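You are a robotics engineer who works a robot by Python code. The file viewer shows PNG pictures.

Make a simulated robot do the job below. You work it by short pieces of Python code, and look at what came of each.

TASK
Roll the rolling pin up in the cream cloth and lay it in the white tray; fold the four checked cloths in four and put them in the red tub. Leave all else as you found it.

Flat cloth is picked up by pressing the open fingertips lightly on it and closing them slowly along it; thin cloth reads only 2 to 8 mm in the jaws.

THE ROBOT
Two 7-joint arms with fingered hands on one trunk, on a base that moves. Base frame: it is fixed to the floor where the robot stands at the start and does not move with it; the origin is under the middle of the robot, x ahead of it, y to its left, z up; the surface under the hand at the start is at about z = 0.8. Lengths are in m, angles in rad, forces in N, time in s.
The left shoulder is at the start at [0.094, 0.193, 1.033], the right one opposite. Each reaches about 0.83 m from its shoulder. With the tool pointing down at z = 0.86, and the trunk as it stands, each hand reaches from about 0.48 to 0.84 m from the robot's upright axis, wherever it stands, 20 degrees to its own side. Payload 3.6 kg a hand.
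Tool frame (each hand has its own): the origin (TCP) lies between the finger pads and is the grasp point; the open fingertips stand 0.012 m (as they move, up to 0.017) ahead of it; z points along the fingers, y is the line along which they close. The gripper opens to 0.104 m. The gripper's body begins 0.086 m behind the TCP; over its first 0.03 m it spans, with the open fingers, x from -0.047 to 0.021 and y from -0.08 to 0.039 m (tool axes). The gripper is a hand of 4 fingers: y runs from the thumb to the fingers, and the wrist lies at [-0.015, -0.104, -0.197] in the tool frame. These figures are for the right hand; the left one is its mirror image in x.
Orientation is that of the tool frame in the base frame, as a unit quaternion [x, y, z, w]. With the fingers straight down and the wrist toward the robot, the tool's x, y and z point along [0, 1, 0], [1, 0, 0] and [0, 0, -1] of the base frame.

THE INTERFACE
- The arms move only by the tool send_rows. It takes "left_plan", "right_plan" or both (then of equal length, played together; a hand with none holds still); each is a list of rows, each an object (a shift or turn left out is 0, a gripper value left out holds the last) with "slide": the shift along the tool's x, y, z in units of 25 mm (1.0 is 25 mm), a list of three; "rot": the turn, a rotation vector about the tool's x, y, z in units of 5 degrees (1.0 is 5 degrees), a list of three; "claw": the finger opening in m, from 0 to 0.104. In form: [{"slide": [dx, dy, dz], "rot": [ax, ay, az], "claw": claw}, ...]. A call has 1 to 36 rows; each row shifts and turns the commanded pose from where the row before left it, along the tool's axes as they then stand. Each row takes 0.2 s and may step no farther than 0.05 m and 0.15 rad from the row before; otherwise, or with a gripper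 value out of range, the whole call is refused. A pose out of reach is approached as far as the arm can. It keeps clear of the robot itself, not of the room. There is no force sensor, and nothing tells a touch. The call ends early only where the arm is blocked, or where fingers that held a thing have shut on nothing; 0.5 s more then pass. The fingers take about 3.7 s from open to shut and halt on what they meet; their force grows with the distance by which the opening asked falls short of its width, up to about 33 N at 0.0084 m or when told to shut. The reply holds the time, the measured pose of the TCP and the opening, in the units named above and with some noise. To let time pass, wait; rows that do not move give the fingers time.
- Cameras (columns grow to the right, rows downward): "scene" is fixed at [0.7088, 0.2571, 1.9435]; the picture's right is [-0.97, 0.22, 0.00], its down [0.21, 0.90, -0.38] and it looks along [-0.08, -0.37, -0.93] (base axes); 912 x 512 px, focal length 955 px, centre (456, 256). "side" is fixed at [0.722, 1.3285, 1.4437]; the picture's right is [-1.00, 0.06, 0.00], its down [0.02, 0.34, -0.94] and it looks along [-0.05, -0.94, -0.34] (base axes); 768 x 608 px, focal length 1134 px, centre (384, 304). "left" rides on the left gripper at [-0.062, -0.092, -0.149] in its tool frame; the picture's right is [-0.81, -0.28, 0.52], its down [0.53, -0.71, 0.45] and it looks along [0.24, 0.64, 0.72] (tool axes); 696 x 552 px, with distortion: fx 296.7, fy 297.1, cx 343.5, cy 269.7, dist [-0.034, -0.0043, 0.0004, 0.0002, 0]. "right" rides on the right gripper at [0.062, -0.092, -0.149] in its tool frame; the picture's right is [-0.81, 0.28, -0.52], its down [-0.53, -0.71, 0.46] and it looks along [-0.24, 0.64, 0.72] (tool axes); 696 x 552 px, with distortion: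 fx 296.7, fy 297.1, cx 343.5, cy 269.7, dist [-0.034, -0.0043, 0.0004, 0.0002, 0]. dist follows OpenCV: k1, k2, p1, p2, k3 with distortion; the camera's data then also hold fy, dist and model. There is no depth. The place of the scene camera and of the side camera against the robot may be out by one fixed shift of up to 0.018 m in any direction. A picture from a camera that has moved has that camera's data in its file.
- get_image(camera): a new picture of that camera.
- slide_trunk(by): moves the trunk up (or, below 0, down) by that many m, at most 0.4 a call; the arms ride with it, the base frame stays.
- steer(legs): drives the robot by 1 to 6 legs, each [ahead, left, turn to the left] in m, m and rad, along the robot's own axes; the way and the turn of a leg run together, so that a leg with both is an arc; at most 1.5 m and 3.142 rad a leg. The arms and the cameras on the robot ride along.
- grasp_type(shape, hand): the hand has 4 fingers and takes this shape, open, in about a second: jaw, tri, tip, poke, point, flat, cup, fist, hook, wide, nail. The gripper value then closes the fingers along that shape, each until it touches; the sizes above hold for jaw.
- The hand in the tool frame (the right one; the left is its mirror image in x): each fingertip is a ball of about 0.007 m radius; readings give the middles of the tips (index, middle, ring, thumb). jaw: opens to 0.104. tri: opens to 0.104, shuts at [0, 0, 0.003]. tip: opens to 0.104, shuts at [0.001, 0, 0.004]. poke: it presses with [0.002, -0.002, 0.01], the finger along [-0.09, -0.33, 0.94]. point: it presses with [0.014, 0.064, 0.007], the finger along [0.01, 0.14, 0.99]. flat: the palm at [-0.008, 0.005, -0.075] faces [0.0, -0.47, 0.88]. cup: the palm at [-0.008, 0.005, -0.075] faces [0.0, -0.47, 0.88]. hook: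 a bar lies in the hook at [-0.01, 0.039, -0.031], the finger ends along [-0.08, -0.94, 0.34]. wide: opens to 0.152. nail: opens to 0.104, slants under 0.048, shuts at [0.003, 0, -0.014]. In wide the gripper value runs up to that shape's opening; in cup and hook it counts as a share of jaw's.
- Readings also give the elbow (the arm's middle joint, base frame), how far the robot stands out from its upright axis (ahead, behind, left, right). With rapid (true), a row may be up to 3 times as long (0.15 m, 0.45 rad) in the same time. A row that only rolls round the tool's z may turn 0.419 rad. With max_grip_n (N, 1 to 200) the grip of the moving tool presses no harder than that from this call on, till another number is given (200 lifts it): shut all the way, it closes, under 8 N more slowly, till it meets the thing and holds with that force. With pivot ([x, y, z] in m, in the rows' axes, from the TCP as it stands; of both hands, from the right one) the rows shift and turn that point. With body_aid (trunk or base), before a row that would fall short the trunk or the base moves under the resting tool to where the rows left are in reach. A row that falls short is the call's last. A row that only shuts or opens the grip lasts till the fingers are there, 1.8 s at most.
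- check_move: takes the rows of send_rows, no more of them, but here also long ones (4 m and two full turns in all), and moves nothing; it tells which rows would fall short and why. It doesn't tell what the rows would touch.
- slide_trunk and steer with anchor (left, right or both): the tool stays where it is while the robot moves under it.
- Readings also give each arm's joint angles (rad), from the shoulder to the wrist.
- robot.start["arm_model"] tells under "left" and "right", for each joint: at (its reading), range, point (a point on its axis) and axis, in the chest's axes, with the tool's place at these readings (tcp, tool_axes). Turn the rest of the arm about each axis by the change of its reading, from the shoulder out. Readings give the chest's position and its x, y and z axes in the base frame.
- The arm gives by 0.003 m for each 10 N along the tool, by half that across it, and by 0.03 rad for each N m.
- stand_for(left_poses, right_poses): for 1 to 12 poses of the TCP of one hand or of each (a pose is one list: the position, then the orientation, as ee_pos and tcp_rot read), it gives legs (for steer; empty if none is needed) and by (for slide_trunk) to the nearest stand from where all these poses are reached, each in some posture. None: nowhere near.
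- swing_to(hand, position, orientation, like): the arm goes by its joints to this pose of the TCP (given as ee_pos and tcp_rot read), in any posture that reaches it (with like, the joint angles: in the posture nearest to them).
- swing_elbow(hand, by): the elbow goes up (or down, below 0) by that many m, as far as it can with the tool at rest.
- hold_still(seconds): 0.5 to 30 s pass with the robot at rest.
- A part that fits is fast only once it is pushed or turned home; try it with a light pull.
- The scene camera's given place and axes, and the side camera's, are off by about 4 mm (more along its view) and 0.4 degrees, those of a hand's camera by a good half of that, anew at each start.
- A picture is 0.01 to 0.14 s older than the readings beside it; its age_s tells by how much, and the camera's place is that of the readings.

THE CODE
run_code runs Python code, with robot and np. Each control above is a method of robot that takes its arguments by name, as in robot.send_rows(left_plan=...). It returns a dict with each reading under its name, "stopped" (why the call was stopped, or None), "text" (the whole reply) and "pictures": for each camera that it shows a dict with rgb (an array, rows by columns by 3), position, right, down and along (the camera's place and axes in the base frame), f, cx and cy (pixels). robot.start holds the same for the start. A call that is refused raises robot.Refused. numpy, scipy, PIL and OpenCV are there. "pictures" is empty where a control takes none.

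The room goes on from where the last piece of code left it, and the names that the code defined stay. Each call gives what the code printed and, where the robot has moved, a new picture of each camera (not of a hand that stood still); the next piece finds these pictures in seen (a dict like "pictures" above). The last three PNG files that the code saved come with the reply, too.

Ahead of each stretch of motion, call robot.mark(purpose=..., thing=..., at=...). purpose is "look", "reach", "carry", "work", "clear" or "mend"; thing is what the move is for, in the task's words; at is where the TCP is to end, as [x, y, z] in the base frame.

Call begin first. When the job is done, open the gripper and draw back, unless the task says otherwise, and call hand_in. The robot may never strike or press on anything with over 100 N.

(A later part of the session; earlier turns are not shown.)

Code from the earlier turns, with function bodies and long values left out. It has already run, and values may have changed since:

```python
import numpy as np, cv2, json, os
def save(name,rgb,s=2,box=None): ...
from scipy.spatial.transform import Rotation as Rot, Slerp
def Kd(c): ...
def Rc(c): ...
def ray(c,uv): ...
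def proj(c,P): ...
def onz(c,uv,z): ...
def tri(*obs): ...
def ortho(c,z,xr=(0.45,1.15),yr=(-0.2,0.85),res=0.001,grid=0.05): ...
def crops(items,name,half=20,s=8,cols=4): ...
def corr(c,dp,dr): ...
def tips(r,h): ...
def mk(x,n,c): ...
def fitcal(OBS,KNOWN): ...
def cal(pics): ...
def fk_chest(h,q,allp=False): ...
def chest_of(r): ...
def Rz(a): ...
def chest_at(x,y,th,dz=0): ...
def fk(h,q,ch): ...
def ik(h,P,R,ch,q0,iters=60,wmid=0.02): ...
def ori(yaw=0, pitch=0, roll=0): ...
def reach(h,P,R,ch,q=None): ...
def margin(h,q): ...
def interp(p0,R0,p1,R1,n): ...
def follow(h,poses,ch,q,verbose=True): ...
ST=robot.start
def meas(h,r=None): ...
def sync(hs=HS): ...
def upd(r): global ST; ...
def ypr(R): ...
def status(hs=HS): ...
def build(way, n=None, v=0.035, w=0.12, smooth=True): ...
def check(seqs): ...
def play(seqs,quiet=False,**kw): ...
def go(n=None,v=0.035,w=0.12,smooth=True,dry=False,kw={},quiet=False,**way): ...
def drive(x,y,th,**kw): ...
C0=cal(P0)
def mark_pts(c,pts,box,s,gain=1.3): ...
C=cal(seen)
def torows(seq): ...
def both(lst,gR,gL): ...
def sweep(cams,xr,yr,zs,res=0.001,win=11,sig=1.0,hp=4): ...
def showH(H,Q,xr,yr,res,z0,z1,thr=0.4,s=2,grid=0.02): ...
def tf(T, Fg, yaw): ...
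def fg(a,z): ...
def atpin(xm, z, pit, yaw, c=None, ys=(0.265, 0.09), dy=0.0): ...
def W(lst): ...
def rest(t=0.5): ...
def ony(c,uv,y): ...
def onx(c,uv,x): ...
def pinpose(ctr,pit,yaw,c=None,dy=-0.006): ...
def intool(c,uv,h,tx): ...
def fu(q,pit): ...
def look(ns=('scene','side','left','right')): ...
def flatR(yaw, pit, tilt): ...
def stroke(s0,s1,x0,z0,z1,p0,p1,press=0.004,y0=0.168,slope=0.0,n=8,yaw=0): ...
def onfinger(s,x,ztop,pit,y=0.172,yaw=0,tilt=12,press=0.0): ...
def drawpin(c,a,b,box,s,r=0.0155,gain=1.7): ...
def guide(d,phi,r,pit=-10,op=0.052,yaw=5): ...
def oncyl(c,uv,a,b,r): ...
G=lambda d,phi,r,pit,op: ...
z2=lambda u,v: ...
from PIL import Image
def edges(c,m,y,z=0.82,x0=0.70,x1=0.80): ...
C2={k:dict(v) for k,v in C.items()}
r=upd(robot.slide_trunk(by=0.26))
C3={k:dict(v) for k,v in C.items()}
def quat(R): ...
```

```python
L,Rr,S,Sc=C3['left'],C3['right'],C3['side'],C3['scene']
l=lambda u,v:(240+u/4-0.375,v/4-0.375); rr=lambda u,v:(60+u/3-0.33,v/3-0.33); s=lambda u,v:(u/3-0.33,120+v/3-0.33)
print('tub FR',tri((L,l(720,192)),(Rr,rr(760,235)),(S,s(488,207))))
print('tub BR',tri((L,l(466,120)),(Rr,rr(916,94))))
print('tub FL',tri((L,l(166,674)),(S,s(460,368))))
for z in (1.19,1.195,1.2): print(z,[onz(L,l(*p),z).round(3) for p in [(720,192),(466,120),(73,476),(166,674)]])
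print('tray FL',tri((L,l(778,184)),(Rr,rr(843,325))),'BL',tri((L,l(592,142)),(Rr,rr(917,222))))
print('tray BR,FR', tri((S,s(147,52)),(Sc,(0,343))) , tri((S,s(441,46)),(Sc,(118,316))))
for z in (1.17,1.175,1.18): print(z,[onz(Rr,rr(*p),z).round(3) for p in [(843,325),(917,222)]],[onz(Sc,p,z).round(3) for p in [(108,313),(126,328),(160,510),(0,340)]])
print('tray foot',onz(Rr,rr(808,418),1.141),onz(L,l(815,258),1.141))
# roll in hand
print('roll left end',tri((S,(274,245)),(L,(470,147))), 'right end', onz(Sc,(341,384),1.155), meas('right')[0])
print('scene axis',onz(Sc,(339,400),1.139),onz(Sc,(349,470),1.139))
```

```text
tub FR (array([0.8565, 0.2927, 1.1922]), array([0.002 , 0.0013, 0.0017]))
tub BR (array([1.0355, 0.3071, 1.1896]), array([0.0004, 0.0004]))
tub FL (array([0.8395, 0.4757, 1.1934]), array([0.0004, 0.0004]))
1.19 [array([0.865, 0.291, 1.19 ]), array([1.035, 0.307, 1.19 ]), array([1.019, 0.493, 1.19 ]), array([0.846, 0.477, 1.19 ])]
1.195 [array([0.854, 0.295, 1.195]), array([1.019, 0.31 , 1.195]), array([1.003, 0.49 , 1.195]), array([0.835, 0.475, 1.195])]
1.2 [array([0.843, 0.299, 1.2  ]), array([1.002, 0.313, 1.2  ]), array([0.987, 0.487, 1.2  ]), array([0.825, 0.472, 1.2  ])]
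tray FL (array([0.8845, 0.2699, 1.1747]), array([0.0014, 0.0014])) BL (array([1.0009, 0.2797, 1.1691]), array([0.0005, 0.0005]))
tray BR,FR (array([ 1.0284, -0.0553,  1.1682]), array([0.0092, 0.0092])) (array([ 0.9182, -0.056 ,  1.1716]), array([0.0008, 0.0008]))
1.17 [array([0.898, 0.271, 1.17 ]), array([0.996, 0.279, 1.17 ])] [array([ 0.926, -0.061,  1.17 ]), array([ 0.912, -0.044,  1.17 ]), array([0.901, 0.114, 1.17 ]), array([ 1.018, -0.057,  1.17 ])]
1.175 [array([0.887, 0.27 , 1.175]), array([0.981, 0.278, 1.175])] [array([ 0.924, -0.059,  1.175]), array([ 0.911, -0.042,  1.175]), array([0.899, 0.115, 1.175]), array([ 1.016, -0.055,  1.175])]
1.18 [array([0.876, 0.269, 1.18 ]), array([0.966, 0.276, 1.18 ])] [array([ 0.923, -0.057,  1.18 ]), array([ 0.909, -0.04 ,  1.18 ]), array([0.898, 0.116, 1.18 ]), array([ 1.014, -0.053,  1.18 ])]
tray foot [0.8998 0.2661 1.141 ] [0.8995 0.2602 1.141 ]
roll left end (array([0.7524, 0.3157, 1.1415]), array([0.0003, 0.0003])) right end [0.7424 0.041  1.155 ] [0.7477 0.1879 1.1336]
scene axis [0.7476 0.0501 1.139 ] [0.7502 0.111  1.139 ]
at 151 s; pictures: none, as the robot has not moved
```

```python
chp,chR=chest_of(ST); b=np.array(ST['robot x, y, heading'])
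CHUP=(Rz(-b[2])@(chp-[b[0],b[1],0]),Rz(-b[2])@chR)
def chest_up(x,y,th): return Rz(th)@CHUP[0]+[x,y,0],Rz(th)@CHUP[1]
qR=np.array(ST['right_joint angles'])
for base in [(0.27,0.23,0.06),(0.29,0.23,0.06),(0.31,0.23,0.06)]:
    print(base)
    follow('right',[((0.95,0.12,1.245),ori(9,5)),((0.978,0.119,1.195),ori(9,6)),((0.953,0.118,1.161),ori(9,2))],chest_up(*base),qR)
print(ony(C['side'],(760,590),0.35),ony(C['side'],(760,590),0.25))
s=go(right=[((0.745,0.17,1.19),None,None),((0.755,0.122,1.25),ori(9,4),None)],left=[((0.62,0.465,1.22),None,None),((0.60,0.47,1.265),ori(0,0),0.07)],n=[3,4],dry=True)
```

```text
(0.27, 0.23, 0.06)
  right [0.95  0.12  1.245] err=0.000 worst=0.000 q=[ 2.07  0.47 -1.69  1.04 -1.7   1.08 -2.6 ] min margin 0.41@7 elbow=[ 0.59 -0.06  1.38]
  right [0.978 0.119 1.195] err=0.000 worst=0.000 q=[ 1.98  0.41 -1.73  0.92 -1.7   0.95 -2.64] min margin 0.36@7 elbow=[ 0.6  -0.04  1.36]
  right [0.953 0.118 1.161] err=0.000 worst=0.000 q=[ 1.95  0.47 -1.75  1.05 -1.73  0.98 -2.56] min margin 0.44@7 elbow=[ 0.6  -0.06  1.35]
(0.29, 0.23, 0.06)
  right [0.95  0.12  1.245] err=0.000 worst=0.000 q=[ 2.08  0.53 -1.69  1.19 -1.74  1.1  -2.51] min margin 0.49@7 elbow=[ 0.6  -0.08  1.38]
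  right [0.978 0.119 1.195] err=0.000 worst=0.000 q=[ 2.    0.49 -1.74  1.09 -1.76  0.97 -2.53] min margin 0.47@7 elbow=[ 0.61 -0.07  1.36]
  right [0.953 0.118 1.161] err=0.000 worst=0.000 q=[ 1.96  0.53 -1.75  1.2  -1.78  1.   -2.47] min margin 0.53@7 elbow=[ 0.61 -0.08  1.35]
(0.31, 0.23, 0.06)
  right [0.95  0.12  1.245] err=0.000 worst=0.000 q=[ 2.09  0.59 -1.68  1.31 -1.78  1.12 -2.44] min margin 0.56@7 elbow=[ 0.61 -0.1   1.39]
  right [0.978 0.119 1.195] err=0.000 worst=0.000 q=[ 2.01  0.55 -1.73  1.23 -1.81  0.99 -2.45] min margin 0.56@7 elbow=[ 0.62 -0.08  1.36]
  right [0.953 0.118 1.161] err=0.000 worst=0.000 q=[ 1.97  0.59 -1.74  1.33 -1.83  1.03 -2.39] min margin 0.61@7 elbow=[ 0.62 -0.1   1.35]
[0.2583 0.35   0.7671] [0.2127 0.25   0.6977]
rows 7 every row is in reach
left fingertips at the last pose, as now bent (base frame): [[0.657, 0.463, 1.264], [0.658, 0.48, 1.263], [0.659, 0.496, 1.267], [0.54, 0.469, 1.265]]
right fingertips at the last pose, as now bent (base frame): [[0.777, 0.132, 1.249], [0.779, 0.115, 1.25], [0.78, 0.098, 1.252], [0.733, 0.12, 1.247]]
at 151 s; pictures: scene, side
```

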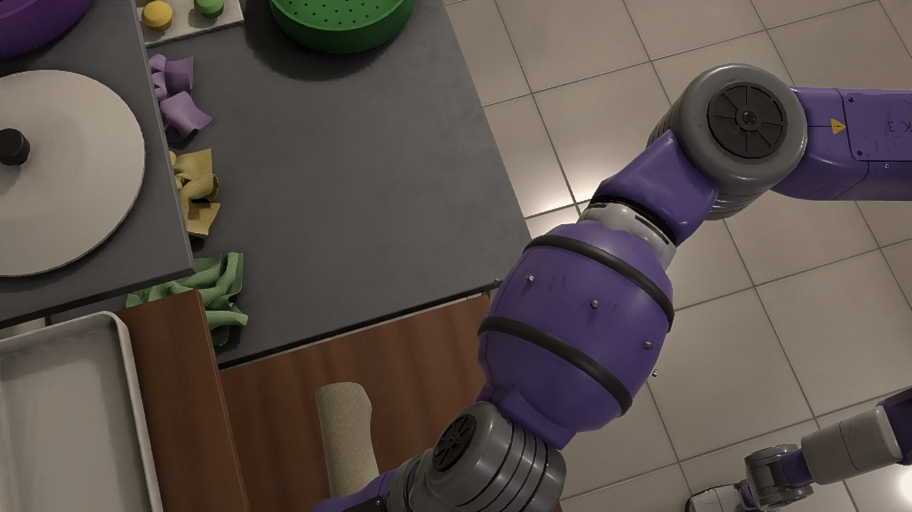

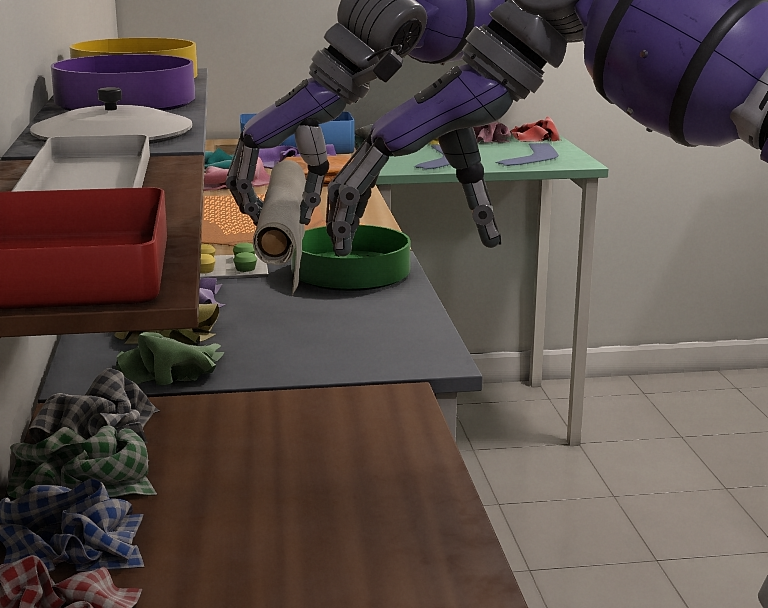

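```python
robot.mark(purpose='carry',thing='rolling pin rolled in the cream cloth',at=[0.953,0.118,1.161])
play(s)
drive(0.28,0.23,0.06)
print(ST['right_fingertips'])
look()
Image.fromarray(np.hstack([C['left']['rgb'],C['right']['rgb']])).save('a.png')
```

```text
rows 7
t=153.0 stopped=None base=[0.0904, 0.2314, 0.061]
  right [0.7551 0.1213 1.2521] ypr [8.9 3.7 0.4] meas-cmd mm [ 0.1 -0.7  2.1] deg [ 0.4  0.4 -0.1] w 0.031 q [ 2.05  0.5  -1.6   1.1  -1.75  1.16 -2.57] elb [0.406, -0.068, 1.378]
  left [0.5992 0.4696 1.2671] ypr [0.2 0.  0.3] meas-cmd mm [-0.8 -0.4  2.1] deg [0.3 0.  0.2] w 0.0715 q [ 1.77  0.84 -1.04  1.73  1.2  -1.64  0.71] elb [0.312, 0.652, 1.316]
t=160.4 stopped=None base=[0.2814, 0.2281, 0.069]
  left [0.789  0.4696 1.2668] ypr [ 0.2 -0.1  0.2] meas-cmd mm [0. 0. 0.] deg [0. 0. 0.] w 0.0675 q [ 1.78  0.84 -1.04  1.73  1.2  -1.64  0.71] elb [0.501, 0.651, 1.316]
  right [0.9452 0.122  1.2518] ypr [9.  3.6 0.4] meas-cmd mm [0. 0. 0.] deg [0. 0. 0.] w 0.031 q [ 2.05  0.5  -1.6   1.1  -1.75  1.16 -2.57] elb [0.596, -0.068, 1.379]
[[0.0071, 0.0234, 0.0037], [-0.0109, 0.0228, 0.0022], [-0.0281, 0.0207, 0.0006], [0.0012, -0.0223, 0.0029]]
at 161 s; pictures: scene, right, left, side, a.png
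```

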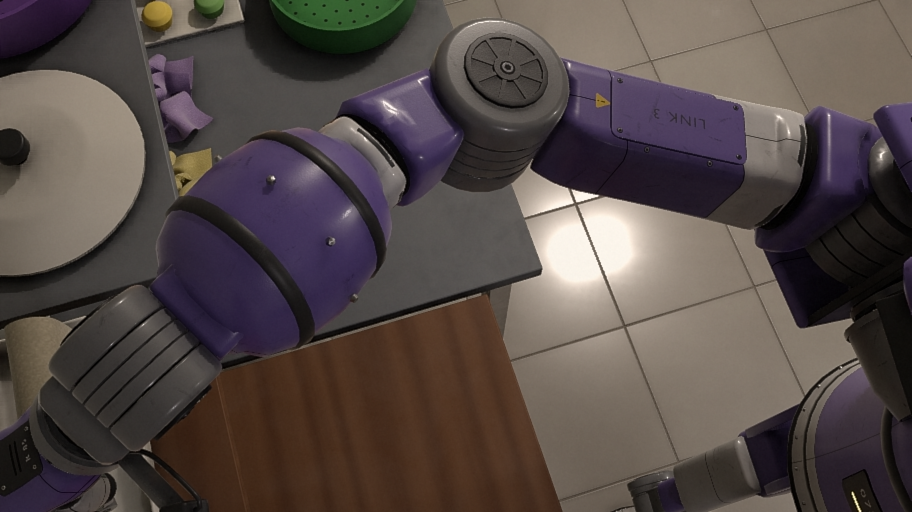

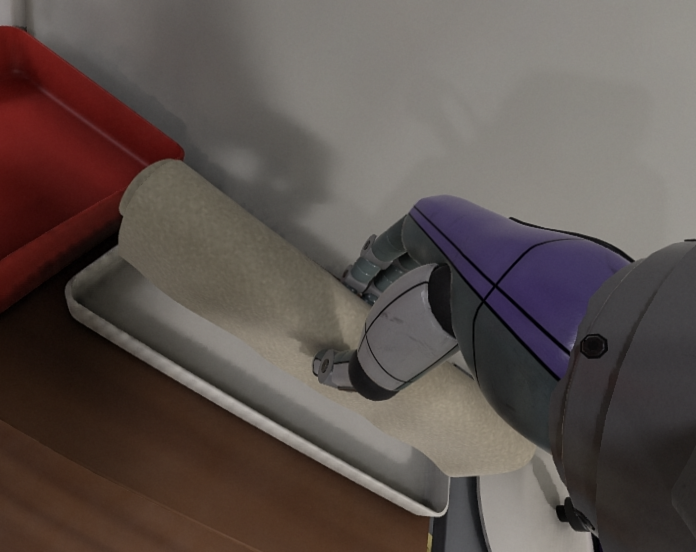

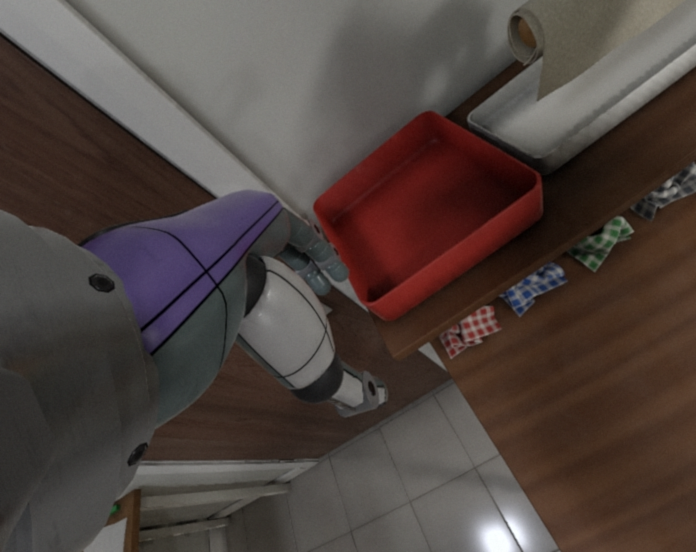

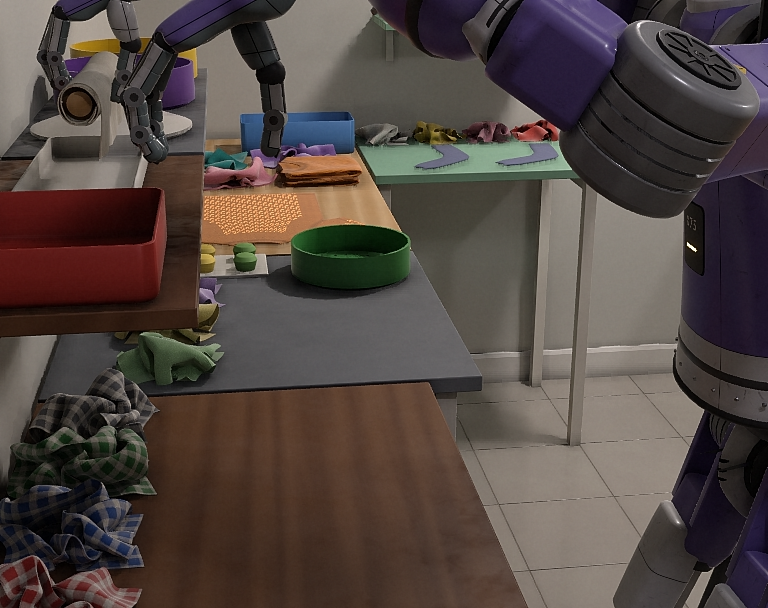

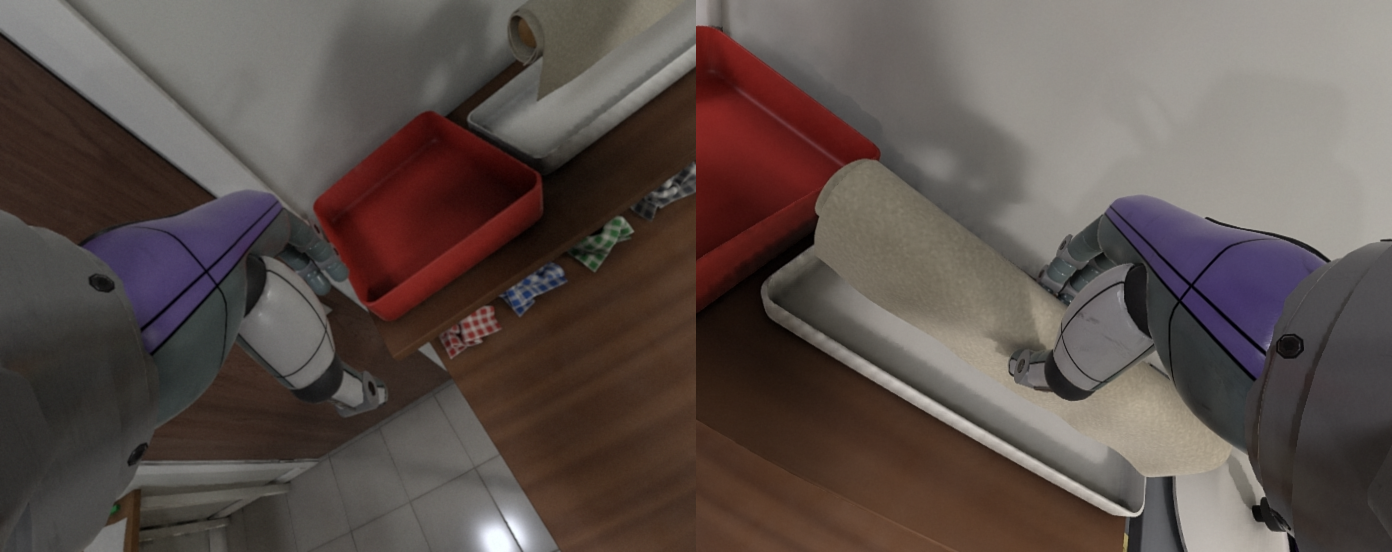

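```python
C4={k:dict(v) for k,v in C.items()}
L,Rr,S,Sc=C['left'],C['right'],C['side'],C['scene']
print('flap L',tri((L,(538,101)),(Rr,(120,253))))
print('roll L',tri((L,(524,37)),(S,(79,106))))
print('flap R',onx(Rr,(448,475),0.945),onz(Rr,(448,475),1.21))
print('roll R',onz(Sc,(35,317),1.275),onz(Sc,(8,325),1.257),onz(Sc,(57,319),1.257))
Image.fromarray(np.hstack([ortho(C[n],1.172,(0.84,1.06),(-0.1,0.32),0.0006,0.02) for n in ['right','left']])).save('a.png')
Image.fromarray(np.hstack([ortho(c,z,(0.80,1.06),(0.25,0.52),0.0005,0.02) for c,z in [(L,1.192),(L,1.145)]])).save('b.png')
Image.fromarray(ortho(C3['scene'],1.172,(0.84,1.06),(-0.1,0.32),0.0006,0.02)).save('c.png')
```

```text
flap L (array([0.9182, 0.2515, 1.2092]), array([0.0005, 0.0005]))
roll L (array([0.9342, 0.2475, 1.2606]), array([0.0007, 0.0007]))
flap R [ 0.945  -0.0461  1.1832] [ 0.9312 -0.0192  1.21  ]
roll R [ 0.9481 -0.0266  1.275 ] [ 0.9753 -0.0324  1.257 ] [ 0.9386 -0.029   1.257 ]
at 161 s; pictures: a.png, b.png, c.png
```

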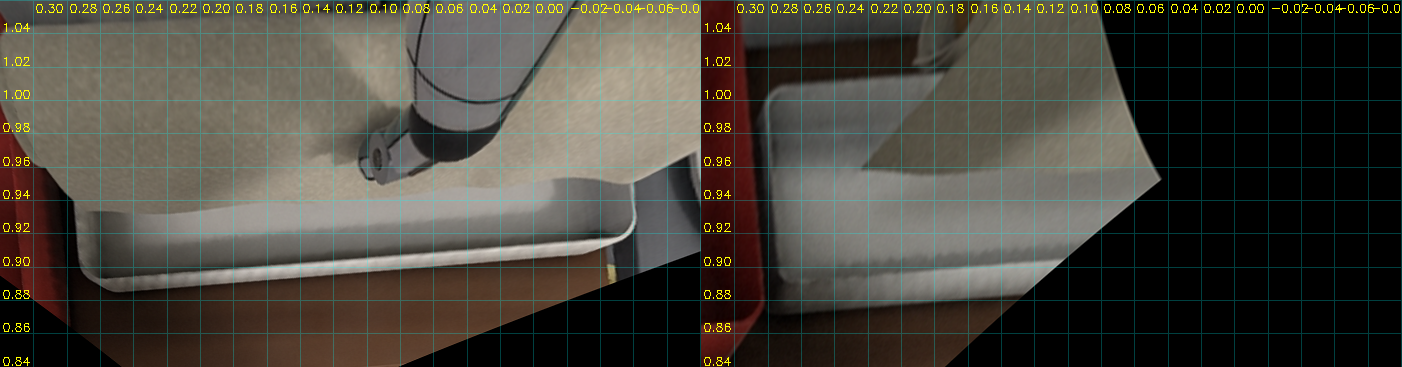

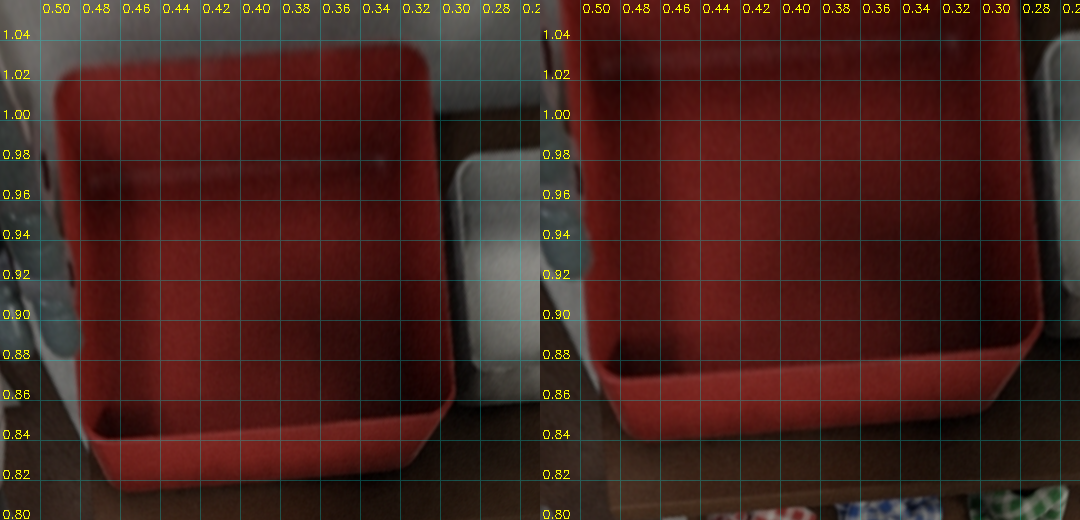

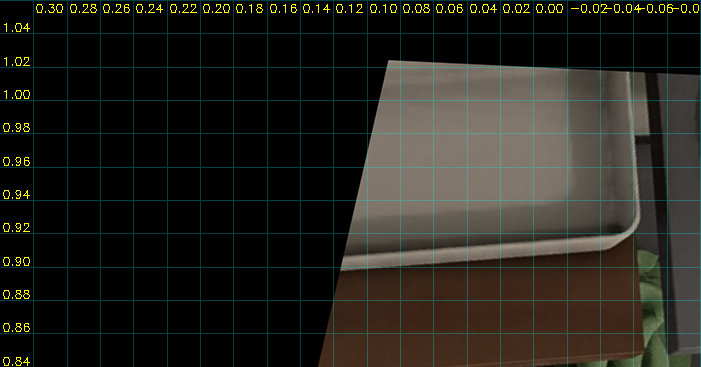

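```python
go(right=[((0.975,0.123,1.222),ori(9.2,5),None),((0.983,0.123,1.192),ori(9.2,5),None),((0.971,0.122,1.174),ori(9.2,3),None),((0.960,0.121,1.1605),ori(9.2,1.5),None)],n=[3,3,3,4])
print(ST['right_fingertips'])
look()
Image.fromarray(np.hstack([C['left']['rgb'],C['right']['rgb']])).save('a.png')
save('b.png',np.clip(C['left']['rgb']*1.5,0,255).astype(np.uint8),4,(440,0,696,200))
save('c.png',np.clip(C['side']['rgb']*1.3,0,255).astype(np.uint8),5,(0,60,200,220))
```

```text
rows 13
t=164.8 stopped=None base=[0.281, 0.228, 0.069]
  right [0.9598 0.121  1.1608] ypr [ 9.   1.7 -0.2] meas-cmd mm [-0.2  0.   0.3] deg [-0.2 -0.2 -0.2] w 0.031 q [ 1.9   0.48 -1.64  1.06 -1.81  1.04 -2.56] elb [0.606, -0.061, 1.337]
[[0.0071, 0.0234, 0.0037], [-0.0109, 0.0228, 0.0022], [-0.0281, 0.0207, 0.0006], [0.0001, -0.0216, 0.0032]]
at 165 s; pictures: scene, right, side, a.png, b.png, c.png
```

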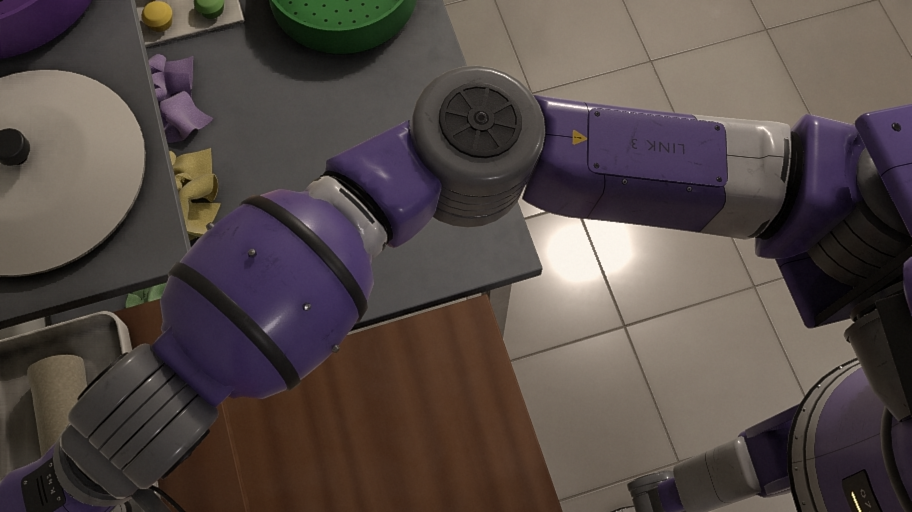

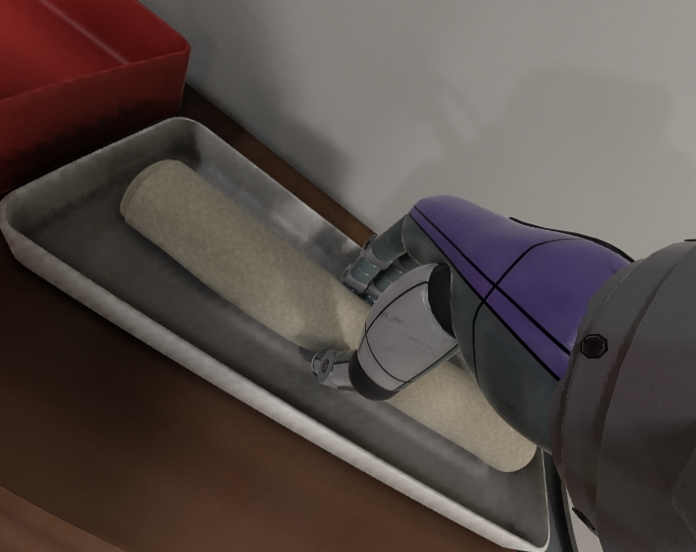

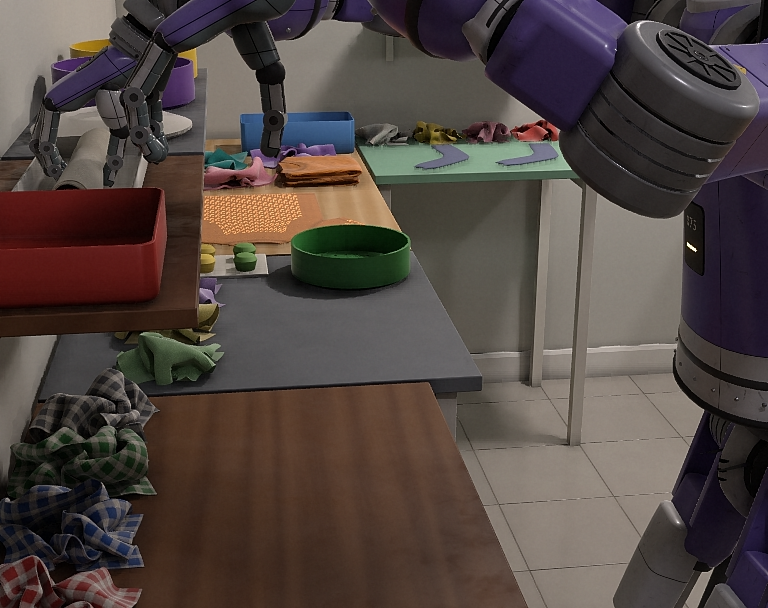

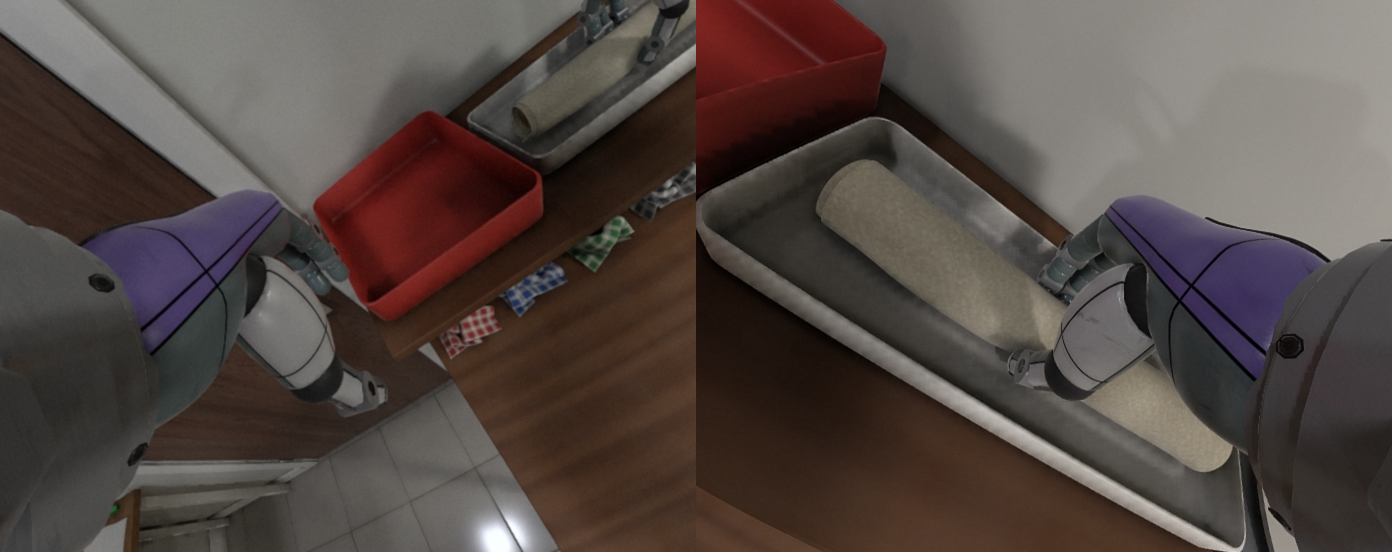

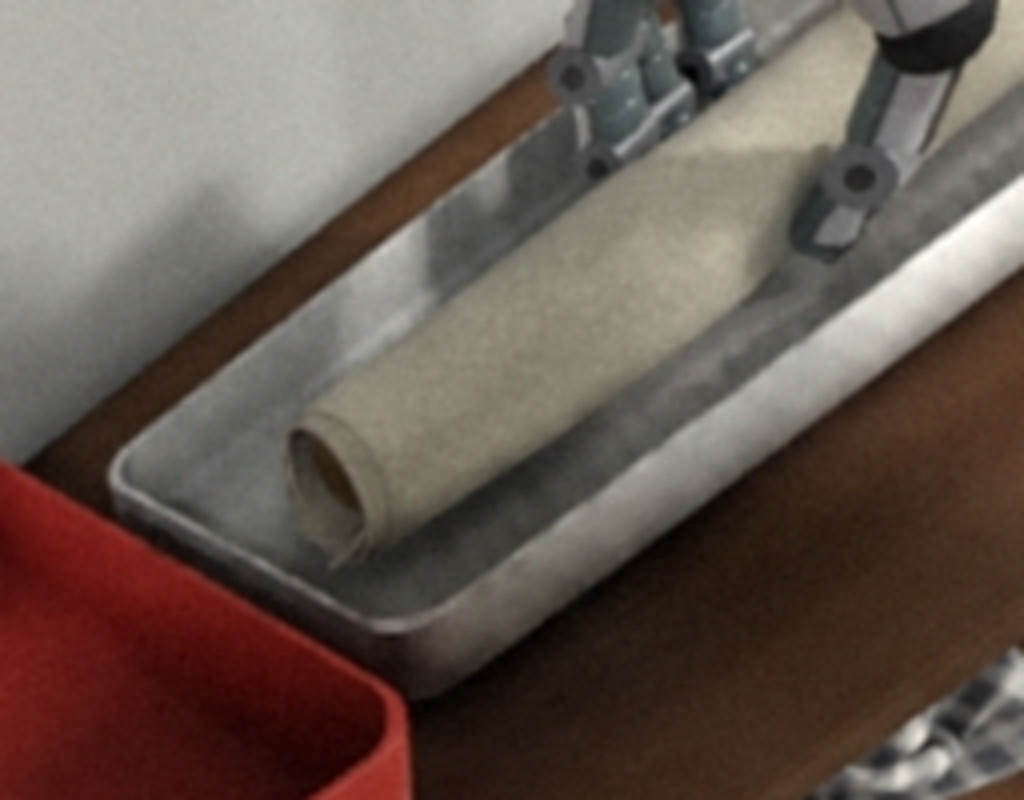

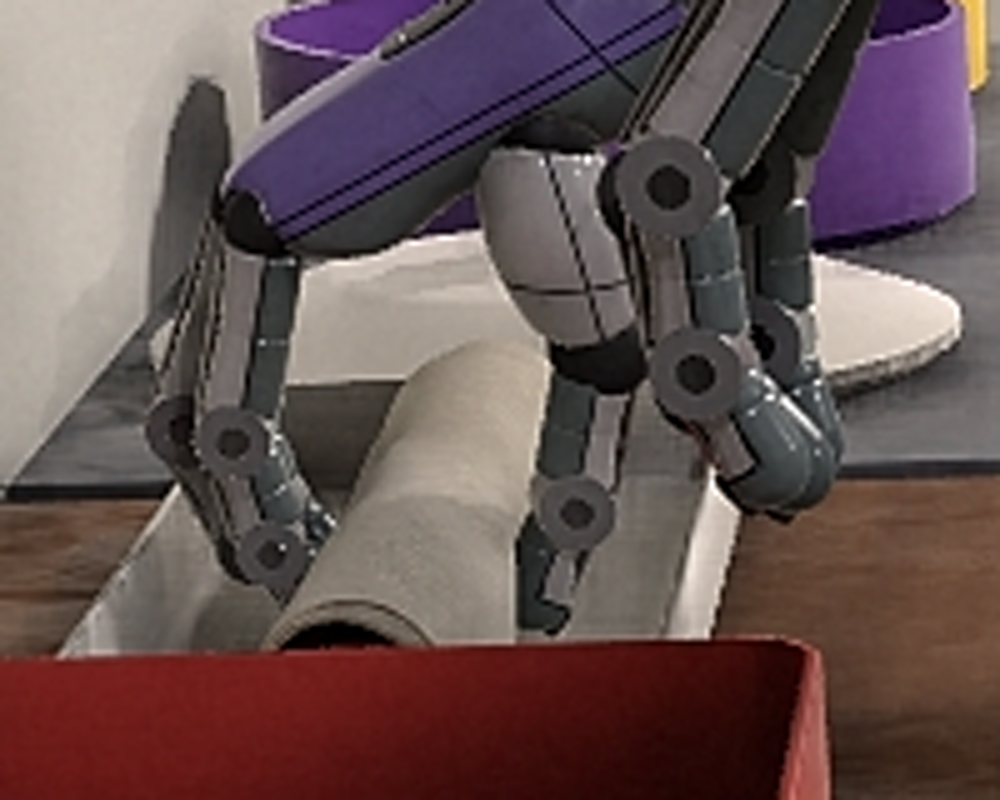

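```python
robot.mark(purpose='clear',thing='rolling pin rolled in the cream cloth',at=[0.955,0.121,1.25])
go(right=[((0.9595,0.121,1.159),None,0.028),(None,None,0.044),(None,None,0.059),((0.9595,0.121,1.20),None,0.059),((0.94,0.12,1.245),ori(6,1),0.059)],n=[2,4,3,4,2],smooth=False,kw=dict(max_grip_n=200) if False else {})
look()
Image.fromarray(np.hstack([C['left']['rgb'],C['right']['rgb']])).save('a.png')
save('b.png',np.clip(C['left']['rgb']*1.5,0,255).astype(np.uint8),4,(440,0,696,200))
```

```text
rows 15
t=169.6 stopped=None base=[0.281, 0.228, 0.069]
  right [0.9389 0.1205 1.245 ] ypr [6.2 1.3 0.1] meas-cmd mm [-1.1  0.5  0. ] deg [ 0.1 -0.3  0.2] w 0.0581 q [ 2.04  0.48 -1.6   1.09 -1.76  1.21 -2.53] elb [0.597, -0.063, 1.378]
at 170 s; pictures: scene, right, side, a.png, b.png
```

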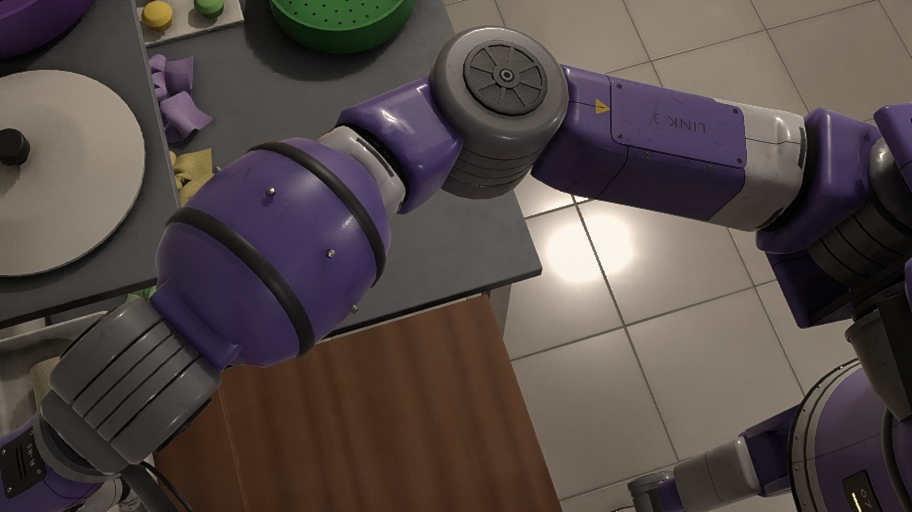

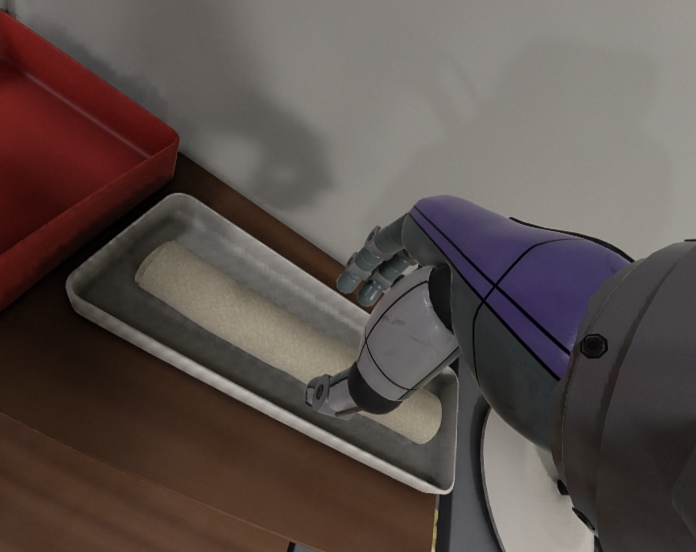

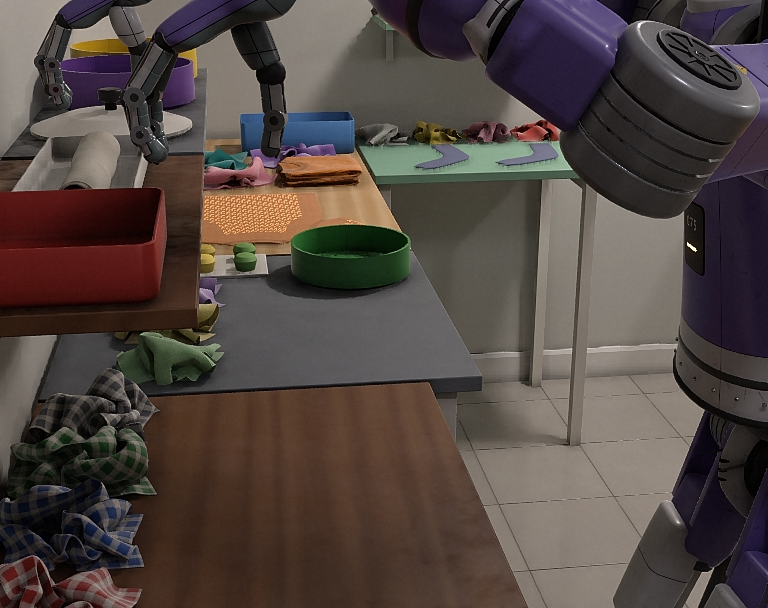

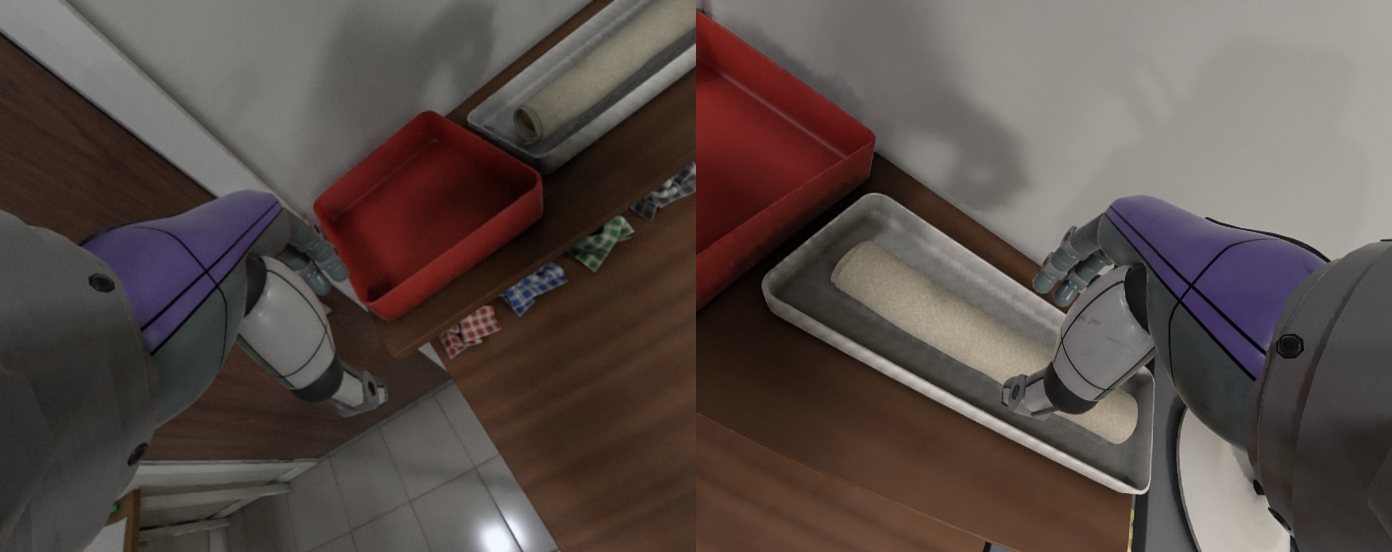

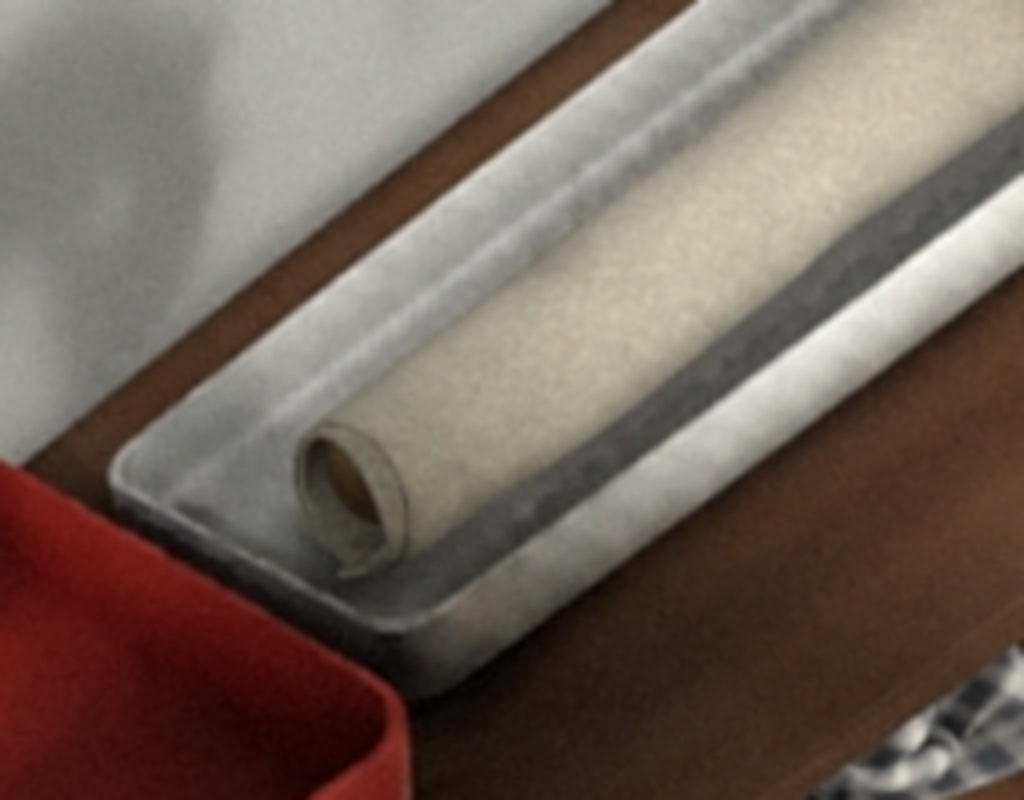

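```python
def up(c,box,s,g=1.3):
    a=c['rgb'][box[1]:box[3],box[0]:box[2]]
    a=cv2.resize(np.ascontiguousarray(a),None,fx=s,fy=s,interpolation=cv2.INTER_LANCZOS4)
    return np.clip(255*((a/255.)**0.8)*g,0,255).astype(np.uint8)
Image.fromarray(up(C2['right'],(80,0,450,250),4,1.1)).save('a.png')
Image.fromarray(up(C2['left'],(290,0,580,225),5,1.3)).save('b.png')
Image.fromarray(up(C['side'],(0,355,180,608),5,1.4)).save('c.png')
```

```text
at 170 s; pictures: a.png, b.png, c.png
```

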